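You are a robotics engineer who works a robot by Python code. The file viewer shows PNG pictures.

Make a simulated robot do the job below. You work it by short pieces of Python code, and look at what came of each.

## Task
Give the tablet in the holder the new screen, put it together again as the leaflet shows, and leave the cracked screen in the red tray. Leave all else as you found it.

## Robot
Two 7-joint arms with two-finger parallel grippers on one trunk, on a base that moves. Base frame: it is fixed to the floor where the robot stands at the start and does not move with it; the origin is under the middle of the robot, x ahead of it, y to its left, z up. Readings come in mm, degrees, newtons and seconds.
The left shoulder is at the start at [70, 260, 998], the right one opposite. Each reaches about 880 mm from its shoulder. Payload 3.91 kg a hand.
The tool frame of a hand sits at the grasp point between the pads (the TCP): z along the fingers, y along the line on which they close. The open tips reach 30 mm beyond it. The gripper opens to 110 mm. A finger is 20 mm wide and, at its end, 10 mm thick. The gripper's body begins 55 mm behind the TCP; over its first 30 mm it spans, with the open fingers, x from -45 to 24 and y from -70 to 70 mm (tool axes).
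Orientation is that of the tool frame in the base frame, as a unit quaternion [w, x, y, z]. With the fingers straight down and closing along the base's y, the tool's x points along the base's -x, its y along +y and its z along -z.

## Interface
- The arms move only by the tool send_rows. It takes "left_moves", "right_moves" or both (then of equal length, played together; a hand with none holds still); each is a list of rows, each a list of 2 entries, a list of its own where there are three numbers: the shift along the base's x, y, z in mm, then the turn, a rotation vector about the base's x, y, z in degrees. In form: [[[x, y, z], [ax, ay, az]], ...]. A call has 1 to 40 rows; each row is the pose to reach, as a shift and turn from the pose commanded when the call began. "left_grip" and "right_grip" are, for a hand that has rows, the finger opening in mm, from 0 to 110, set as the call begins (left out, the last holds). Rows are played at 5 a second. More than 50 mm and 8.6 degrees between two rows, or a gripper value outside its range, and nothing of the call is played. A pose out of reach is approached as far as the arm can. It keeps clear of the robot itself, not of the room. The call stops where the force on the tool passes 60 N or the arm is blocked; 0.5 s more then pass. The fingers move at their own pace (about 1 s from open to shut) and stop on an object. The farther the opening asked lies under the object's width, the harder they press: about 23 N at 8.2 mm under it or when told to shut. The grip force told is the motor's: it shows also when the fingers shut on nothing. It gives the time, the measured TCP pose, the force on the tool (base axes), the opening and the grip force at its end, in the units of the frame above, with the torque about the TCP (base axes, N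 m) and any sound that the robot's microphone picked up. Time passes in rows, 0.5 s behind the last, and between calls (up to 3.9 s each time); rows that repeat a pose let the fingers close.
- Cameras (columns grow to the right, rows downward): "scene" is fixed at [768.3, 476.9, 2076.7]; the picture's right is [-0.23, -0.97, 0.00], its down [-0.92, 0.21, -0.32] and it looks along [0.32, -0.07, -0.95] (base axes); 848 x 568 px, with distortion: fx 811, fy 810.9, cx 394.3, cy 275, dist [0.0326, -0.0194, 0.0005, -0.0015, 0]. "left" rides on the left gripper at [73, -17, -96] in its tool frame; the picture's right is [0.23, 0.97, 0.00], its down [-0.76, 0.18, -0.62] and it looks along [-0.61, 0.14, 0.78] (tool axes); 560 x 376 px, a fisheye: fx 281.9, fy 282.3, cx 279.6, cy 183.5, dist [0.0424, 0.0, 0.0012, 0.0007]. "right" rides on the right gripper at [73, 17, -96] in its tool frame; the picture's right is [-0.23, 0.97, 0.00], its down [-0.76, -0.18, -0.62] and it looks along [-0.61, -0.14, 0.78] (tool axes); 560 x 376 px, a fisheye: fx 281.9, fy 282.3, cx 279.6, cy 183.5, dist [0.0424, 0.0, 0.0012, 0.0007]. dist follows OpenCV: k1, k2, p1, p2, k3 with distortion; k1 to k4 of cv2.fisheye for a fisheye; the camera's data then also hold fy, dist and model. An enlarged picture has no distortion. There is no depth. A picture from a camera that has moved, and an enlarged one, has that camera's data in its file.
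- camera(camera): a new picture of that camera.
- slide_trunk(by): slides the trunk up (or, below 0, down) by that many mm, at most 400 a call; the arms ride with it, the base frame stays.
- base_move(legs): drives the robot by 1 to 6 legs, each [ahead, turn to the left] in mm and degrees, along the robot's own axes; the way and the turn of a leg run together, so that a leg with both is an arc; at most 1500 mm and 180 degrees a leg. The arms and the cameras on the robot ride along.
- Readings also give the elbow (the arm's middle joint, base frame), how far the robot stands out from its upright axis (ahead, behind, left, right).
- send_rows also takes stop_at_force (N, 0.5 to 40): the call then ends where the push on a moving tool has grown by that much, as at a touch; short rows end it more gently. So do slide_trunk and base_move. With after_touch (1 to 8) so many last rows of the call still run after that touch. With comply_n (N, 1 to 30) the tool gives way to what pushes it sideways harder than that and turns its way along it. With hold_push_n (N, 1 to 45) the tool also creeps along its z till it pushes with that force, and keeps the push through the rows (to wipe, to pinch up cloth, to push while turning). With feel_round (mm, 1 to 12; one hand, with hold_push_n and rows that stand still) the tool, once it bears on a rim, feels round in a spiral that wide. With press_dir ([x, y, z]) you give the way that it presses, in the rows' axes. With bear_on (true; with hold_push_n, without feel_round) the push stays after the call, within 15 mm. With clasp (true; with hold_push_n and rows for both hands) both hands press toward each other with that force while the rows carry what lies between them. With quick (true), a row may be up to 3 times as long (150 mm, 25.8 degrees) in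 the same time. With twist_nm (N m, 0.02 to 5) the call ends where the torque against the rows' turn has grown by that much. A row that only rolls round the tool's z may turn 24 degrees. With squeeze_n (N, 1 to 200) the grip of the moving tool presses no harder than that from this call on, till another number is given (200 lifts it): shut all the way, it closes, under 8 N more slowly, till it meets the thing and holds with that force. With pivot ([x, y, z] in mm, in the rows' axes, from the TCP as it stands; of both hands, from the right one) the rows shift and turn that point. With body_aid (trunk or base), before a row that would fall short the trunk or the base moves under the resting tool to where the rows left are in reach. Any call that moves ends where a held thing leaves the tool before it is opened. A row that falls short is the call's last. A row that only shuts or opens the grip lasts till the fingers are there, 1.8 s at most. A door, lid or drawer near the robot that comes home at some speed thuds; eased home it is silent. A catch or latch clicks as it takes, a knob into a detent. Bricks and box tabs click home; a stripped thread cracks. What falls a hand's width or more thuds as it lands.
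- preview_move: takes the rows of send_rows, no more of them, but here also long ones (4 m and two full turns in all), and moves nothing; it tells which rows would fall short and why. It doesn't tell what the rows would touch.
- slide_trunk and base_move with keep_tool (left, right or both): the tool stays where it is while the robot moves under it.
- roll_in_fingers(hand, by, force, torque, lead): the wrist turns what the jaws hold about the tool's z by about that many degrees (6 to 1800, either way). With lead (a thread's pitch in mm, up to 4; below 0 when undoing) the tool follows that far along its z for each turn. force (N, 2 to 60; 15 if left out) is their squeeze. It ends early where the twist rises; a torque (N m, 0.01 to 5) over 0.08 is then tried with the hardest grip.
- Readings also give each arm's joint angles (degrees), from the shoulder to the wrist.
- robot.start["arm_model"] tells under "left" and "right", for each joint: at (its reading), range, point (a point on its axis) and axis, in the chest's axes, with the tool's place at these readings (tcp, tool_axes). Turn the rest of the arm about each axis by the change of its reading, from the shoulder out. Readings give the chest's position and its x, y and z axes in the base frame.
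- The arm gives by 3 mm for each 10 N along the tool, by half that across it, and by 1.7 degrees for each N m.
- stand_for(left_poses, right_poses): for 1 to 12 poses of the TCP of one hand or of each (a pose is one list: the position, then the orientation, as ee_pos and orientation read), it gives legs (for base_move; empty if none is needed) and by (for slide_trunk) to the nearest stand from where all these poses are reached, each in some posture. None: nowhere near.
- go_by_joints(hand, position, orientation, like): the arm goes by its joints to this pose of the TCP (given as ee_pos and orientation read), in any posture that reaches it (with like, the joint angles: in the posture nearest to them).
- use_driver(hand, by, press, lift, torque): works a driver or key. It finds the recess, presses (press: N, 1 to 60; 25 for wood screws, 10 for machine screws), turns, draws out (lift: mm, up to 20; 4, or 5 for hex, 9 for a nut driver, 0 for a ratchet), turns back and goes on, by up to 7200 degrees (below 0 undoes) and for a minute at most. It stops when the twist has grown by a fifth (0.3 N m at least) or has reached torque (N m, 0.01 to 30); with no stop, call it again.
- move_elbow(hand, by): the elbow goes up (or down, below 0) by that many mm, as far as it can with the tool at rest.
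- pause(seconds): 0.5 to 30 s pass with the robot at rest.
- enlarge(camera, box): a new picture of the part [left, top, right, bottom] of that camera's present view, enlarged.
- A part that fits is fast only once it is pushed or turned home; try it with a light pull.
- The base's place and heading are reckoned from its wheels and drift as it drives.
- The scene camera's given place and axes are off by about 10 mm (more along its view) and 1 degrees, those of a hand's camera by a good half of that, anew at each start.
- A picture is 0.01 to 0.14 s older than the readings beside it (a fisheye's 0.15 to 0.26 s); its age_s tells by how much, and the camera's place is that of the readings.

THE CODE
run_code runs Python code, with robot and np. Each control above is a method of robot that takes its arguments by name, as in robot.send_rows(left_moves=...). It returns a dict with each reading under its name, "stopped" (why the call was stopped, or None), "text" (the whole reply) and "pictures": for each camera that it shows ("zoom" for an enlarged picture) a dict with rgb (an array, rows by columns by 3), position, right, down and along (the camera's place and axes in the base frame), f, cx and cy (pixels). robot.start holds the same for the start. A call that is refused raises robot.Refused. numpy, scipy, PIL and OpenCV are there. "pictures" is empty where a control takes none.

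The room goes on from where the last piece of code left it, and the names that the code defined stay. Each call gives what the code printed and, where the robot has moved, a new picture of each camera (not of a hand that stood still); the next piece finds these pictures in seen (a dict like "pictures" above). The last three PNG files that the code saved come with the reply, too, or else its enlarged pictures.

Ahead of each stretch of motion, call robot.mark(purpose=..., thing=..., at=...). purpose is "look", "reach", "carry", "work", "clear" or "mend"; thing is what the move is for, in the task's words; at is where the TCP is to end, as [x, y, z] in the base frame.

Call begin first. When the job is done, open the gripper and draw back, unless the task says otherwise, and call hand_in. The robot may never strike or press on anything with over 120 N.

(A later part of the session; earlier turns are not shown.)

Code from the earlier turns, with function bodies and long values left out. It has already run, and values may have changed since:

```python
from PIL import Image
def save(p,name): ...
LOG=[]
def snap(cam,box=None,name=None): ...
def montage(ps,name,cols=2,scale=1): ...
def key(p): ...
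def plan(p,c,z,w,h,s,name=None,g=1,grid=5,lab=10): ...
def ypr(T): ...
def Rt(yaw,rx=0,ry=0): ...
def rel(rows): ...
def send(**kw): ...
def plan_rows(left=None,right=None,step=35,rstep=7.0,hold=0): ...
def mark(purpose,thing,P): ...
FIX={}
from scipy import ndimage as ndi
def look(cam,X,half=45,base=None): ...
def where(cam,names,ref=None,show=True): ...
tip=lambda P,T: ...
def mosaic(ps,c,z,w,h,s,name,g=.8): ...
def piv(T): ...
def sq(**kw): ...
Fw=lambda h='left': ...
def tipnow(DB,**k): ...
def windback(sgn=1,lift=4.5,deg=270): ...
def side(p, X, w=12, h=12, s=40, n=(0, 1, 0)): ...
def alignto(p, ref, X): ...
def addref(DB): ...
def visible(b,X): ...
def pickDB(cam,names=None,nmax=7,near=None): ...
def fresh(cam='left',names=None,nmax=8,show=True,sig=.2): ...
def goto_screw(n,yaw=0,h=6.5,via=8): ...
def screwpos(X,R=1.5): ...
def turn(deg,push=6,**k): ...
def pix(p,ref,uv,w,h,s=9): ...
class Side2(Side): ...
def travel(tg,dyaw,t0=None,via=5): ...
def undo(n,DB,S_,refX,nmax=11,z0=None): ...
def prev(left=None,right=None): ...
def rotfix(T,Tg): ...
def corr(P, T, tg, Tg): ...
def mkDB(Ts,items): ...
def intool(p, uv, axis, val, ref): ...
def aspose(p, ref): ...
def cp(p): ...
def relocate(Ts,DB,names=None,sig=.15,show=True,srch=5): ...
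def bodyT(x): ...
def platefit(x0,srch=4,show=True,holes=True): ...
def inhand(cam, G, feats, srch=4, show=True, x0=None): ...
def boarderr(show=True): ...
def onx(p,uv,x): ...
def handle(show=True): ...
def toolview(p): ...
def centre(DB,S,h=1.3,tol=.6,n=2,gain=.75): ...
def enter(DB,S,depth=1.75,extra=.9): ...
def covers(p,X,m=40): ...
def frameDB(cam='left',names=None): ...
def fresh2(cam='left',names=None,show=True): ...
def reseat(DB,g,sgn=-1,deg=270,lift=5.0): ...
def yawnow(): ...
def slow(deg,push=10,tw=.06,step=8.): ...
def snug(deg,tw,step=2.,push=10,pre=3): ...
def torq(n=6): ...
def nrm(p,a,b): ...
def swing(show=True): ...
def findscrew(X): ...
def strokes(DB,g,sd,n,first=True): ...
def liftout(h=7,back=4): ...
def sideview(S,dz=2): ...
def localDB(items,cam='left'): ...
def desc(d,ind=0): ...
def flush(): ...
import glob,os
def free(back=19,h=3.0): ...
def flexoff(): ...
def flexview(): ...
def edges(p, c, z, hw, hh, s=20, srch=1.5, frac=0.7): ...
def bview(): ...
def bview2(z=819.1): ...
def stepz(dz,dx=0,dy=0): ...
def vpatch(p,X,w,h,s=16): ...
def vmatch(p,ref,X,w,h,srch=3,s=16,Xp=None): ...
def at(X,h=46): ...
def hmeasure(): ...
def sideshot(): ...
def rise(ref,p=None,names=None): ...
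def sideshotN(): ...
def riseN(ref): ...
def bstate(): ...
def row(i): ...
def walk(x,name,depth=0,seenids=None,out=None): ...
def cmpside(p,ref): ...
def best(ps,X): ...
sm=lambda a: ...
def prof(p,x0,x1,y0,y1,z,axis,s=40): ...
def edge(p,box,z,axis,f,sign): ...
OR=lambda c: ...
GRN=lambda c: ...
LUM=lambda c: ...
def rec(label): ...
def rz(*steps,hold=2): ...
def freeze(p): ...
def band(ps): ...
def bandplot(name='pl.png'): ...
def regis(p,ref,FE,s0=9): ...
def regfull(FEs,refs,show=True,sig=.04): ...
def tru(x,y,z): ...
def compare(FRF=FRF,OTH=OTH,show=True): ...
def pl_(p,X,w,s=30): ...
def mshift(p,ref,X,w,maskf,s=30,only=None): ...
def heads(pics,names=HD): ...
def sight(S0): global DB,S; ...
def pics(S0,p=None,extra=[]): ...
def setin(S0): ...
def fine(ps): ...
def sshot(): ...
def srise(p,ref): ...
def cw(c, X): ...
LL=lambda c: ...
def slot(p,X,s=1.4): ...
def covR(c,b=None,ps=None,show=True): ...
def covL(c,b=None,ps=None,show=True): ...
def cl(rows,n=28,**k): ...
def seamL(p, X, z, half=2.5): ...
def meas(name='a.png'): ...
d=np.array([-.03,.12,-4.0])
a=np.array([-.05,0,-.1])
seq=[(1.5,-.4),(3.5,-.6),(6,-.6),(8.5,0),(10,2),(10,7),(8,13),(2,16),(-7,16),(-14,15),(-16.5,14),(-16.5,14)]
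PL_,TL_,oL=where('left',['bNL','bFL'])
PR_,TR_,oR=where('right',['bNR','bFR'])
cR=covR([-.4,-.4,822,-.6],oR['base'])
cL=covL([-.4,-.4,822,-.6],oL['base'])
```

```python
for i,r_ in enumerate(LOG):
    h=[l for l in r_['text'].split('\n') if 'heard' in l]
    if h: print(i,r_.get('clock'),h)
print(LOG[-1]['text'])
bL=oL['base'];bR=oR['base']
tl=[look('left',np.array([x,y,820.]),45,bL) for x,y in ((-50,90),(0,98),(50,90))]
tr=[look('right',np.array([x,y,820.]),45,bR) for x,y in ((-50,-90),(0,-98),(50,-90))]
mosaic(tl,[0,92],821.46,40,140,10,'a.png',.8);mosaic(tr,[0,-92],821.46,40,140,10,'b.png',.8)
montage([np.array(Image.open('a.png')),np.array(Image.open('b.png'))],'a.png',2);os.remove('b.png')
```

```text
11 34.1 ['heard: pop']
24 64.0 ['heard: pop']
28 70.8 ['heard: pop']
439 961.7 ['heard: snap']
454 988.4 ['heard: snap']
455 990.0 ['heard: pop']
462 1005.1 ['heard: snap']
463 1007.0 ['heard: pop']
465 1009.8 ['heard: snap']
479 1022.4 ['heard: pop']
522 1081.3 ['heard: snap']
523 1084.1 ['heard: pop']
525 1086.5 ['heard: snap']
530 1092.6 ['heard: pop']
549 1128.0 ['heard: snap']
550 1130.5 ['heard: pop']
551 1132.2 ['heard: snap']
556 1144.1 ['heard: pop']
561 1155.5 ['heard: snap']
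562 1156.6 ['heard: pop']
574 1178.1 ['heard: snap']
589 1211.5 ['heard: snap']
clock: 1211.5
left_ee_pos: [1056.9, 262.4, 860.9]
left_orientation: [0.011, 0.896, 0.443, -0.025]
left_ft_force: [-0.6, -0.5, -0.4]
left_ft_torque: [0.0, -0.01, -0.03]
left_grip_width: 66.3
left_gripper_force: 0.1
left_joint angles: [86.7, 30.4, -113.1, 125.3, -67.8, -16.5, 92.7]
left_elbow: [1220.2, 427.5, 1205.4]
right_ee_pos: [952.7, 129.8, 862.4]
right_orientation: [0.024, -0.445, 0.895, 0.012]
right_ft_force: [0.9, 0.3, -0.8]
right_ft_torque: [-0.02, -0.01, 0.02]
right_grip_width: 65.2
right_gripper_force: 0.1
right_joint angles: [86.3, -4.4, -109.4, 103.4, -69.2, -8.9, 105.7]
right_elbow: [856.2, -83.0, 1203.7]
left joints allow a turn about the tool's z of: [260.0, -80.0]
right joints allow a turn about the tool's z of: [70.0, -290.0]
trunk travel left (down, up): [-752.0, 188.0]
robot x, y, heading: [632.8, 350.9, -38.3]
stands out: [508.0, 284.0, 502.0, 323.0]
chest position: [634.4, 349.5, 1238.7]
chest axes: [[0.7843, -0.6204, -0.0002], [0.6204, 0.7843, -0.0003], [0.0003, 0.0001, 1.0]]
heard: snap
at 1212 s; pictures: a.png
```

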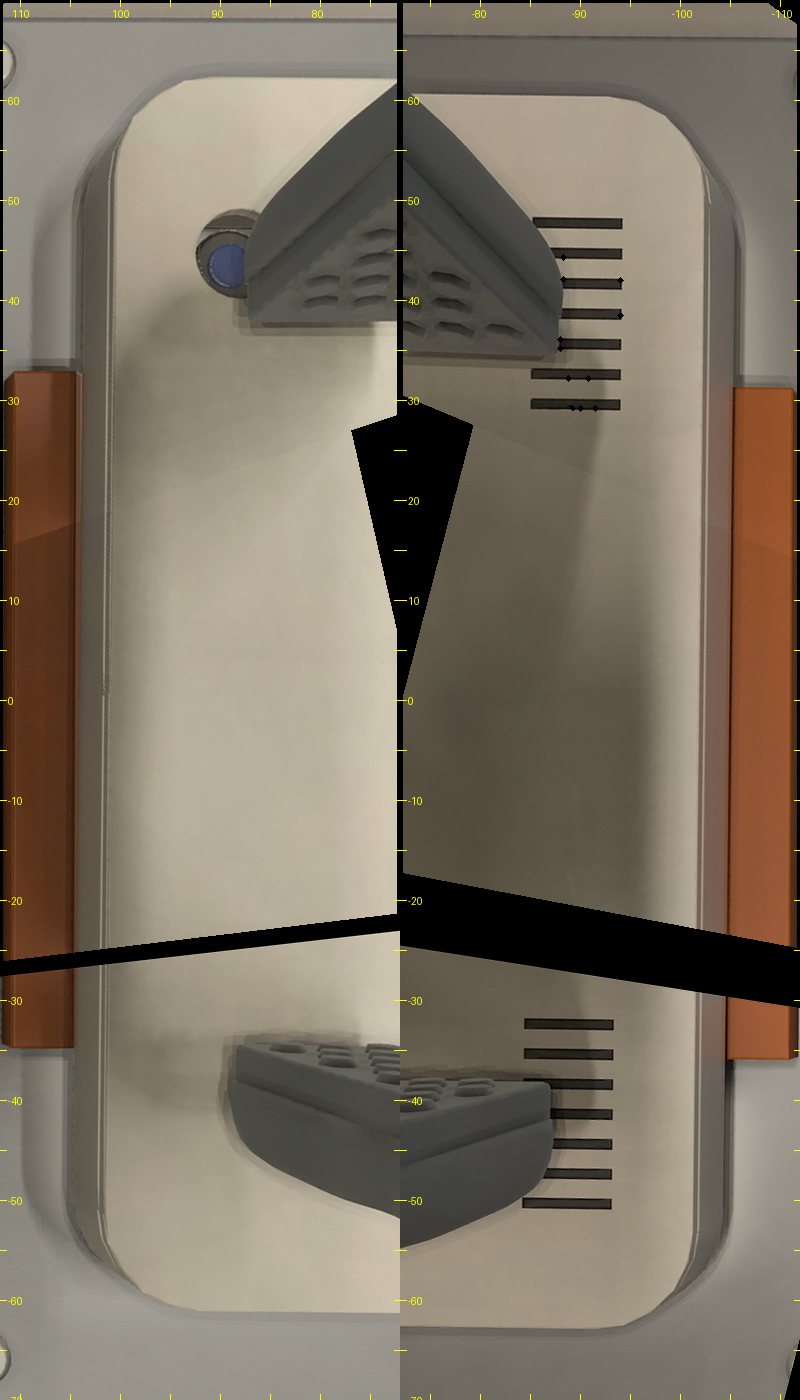

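```python
mark('clear','cover',[-40,210,1000])
wl=[([0,95,900],None,25),([-40,210,1000],Rt(270,-3),38)]
wr=[([-4,-95,900],None,25),([-40,-210,1000],Rt(90,3),38)]
kw=plan_rows(wl,wr,step=35);print(robot.preview_move(**kw)['text'][:200])
r=send(left_grip=110,right_grip=110,**kw)
s0=robot.start['pictures']['scene']['rgb'];s1=snap('scene')['rgb']
montage([s0,s1],'a.png',1)
save(snap('scene',[460,275,640,445]),'b.png');save(snap('scene',[505,110,655,255]),'c.png')
```

```text
every row is in reach
t 1213.9 stopped: None ["left joints allow a turn about the tool's z of: [0.0, 0.0]", "right joints allow a turn about the tool's z of: [50.0, -290.0]"]
left P [ -36.86  212.56 1000.7 ] ypr [-90.11  -3.18   0.07] F [-0.09  0.8  -0.1 ] M [0. 0. 0.] w 109.7 gf 0.0 q [131, 46, -146, 144, -51, -1, 86]
right P [ -39.78 -209.15  998.5 ] ypr [89.63  2.82  0.24] F [ 0.58 -0.44  0.1 ] M [0.   0.01 0.  ] w 109.8 gf 0.1 q [106, 14, -104, 136, -70, 2, 118]
at 1214 s; pictures: scene, right, left, a.png, b.png, c.png
```

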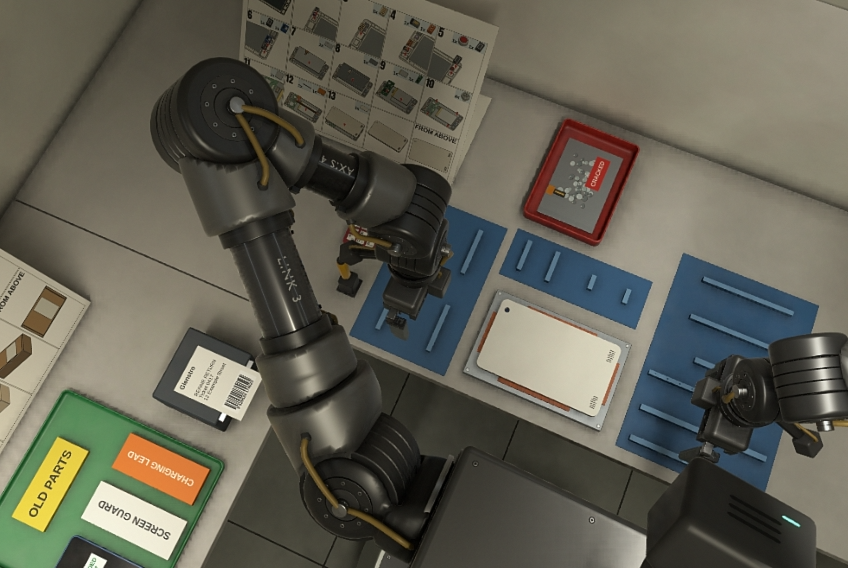

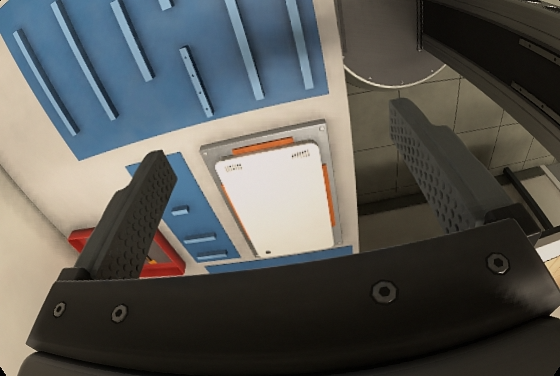

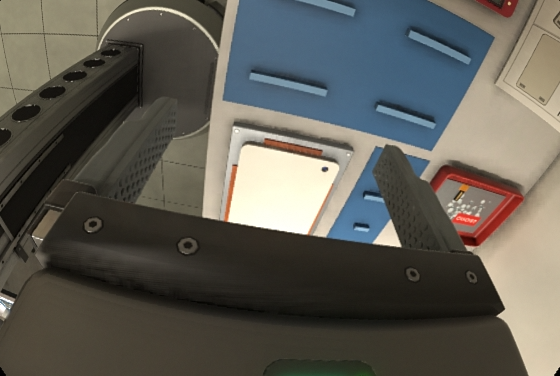

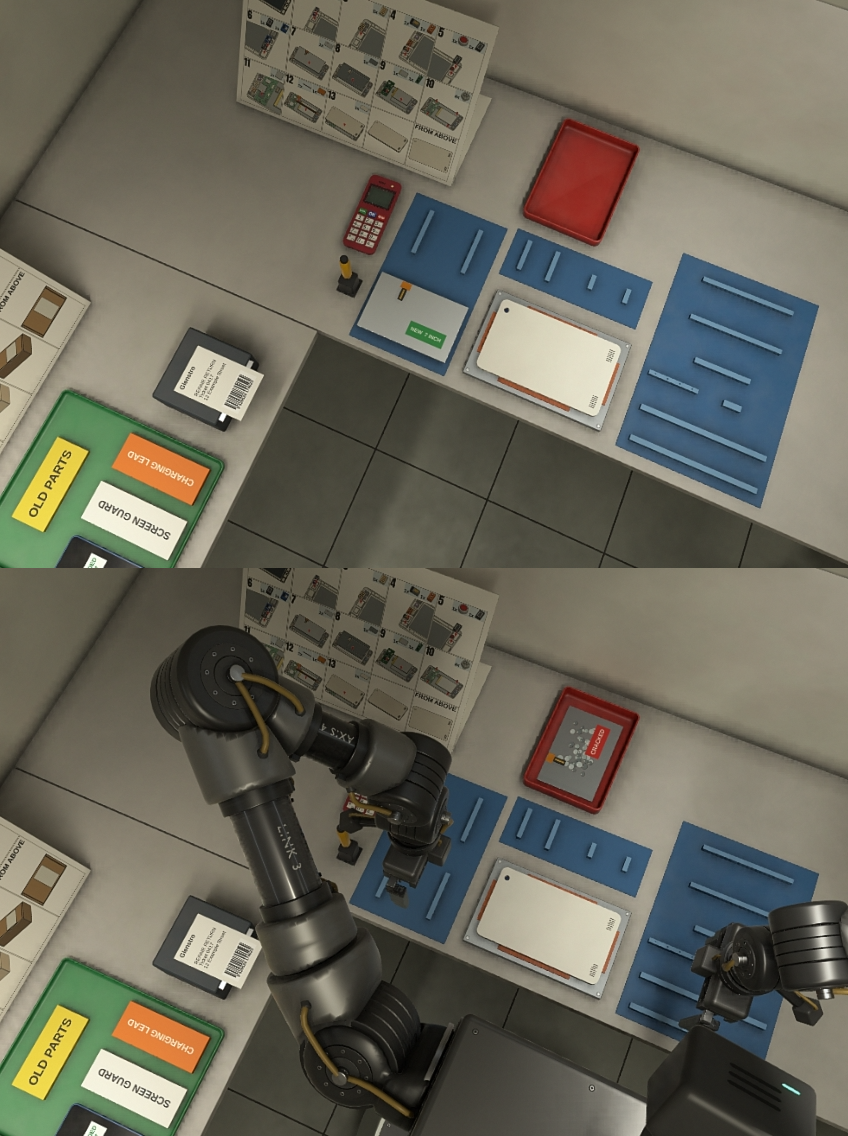

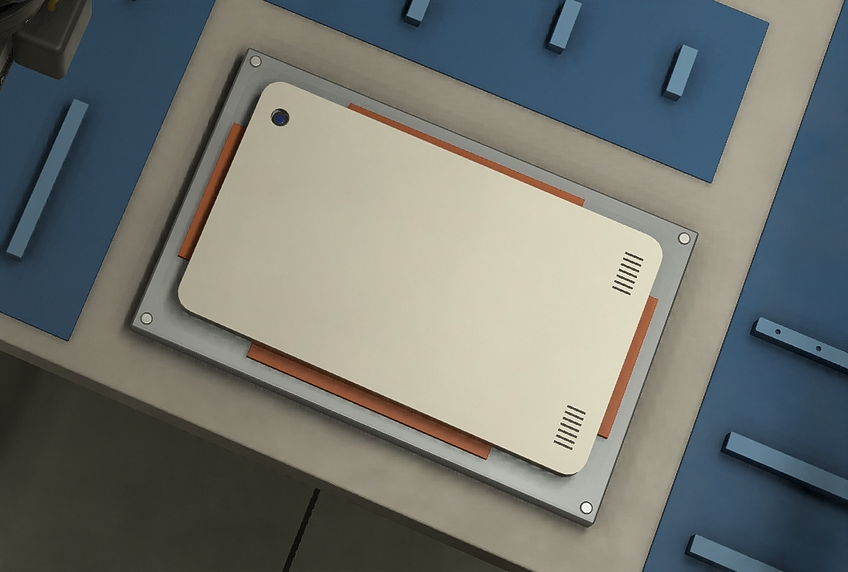

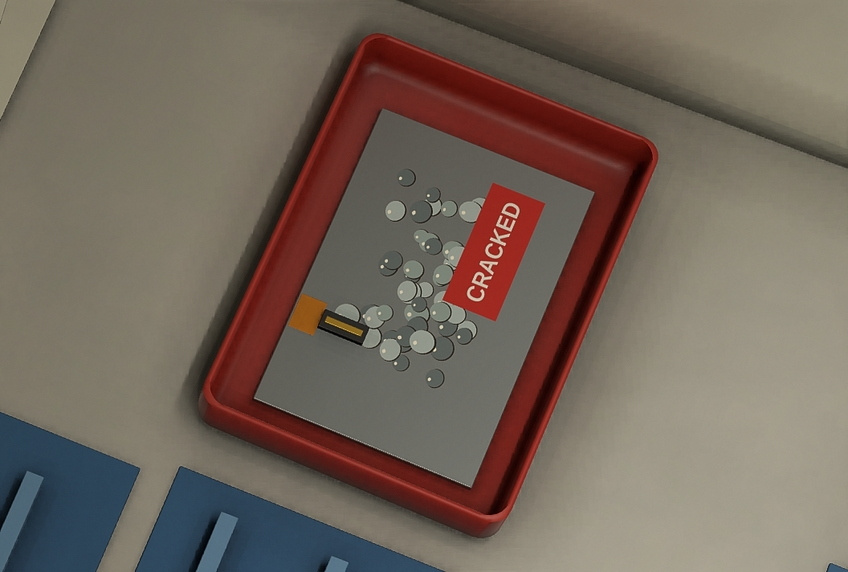

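Request:
hand_in()

```text
Handed in.
```

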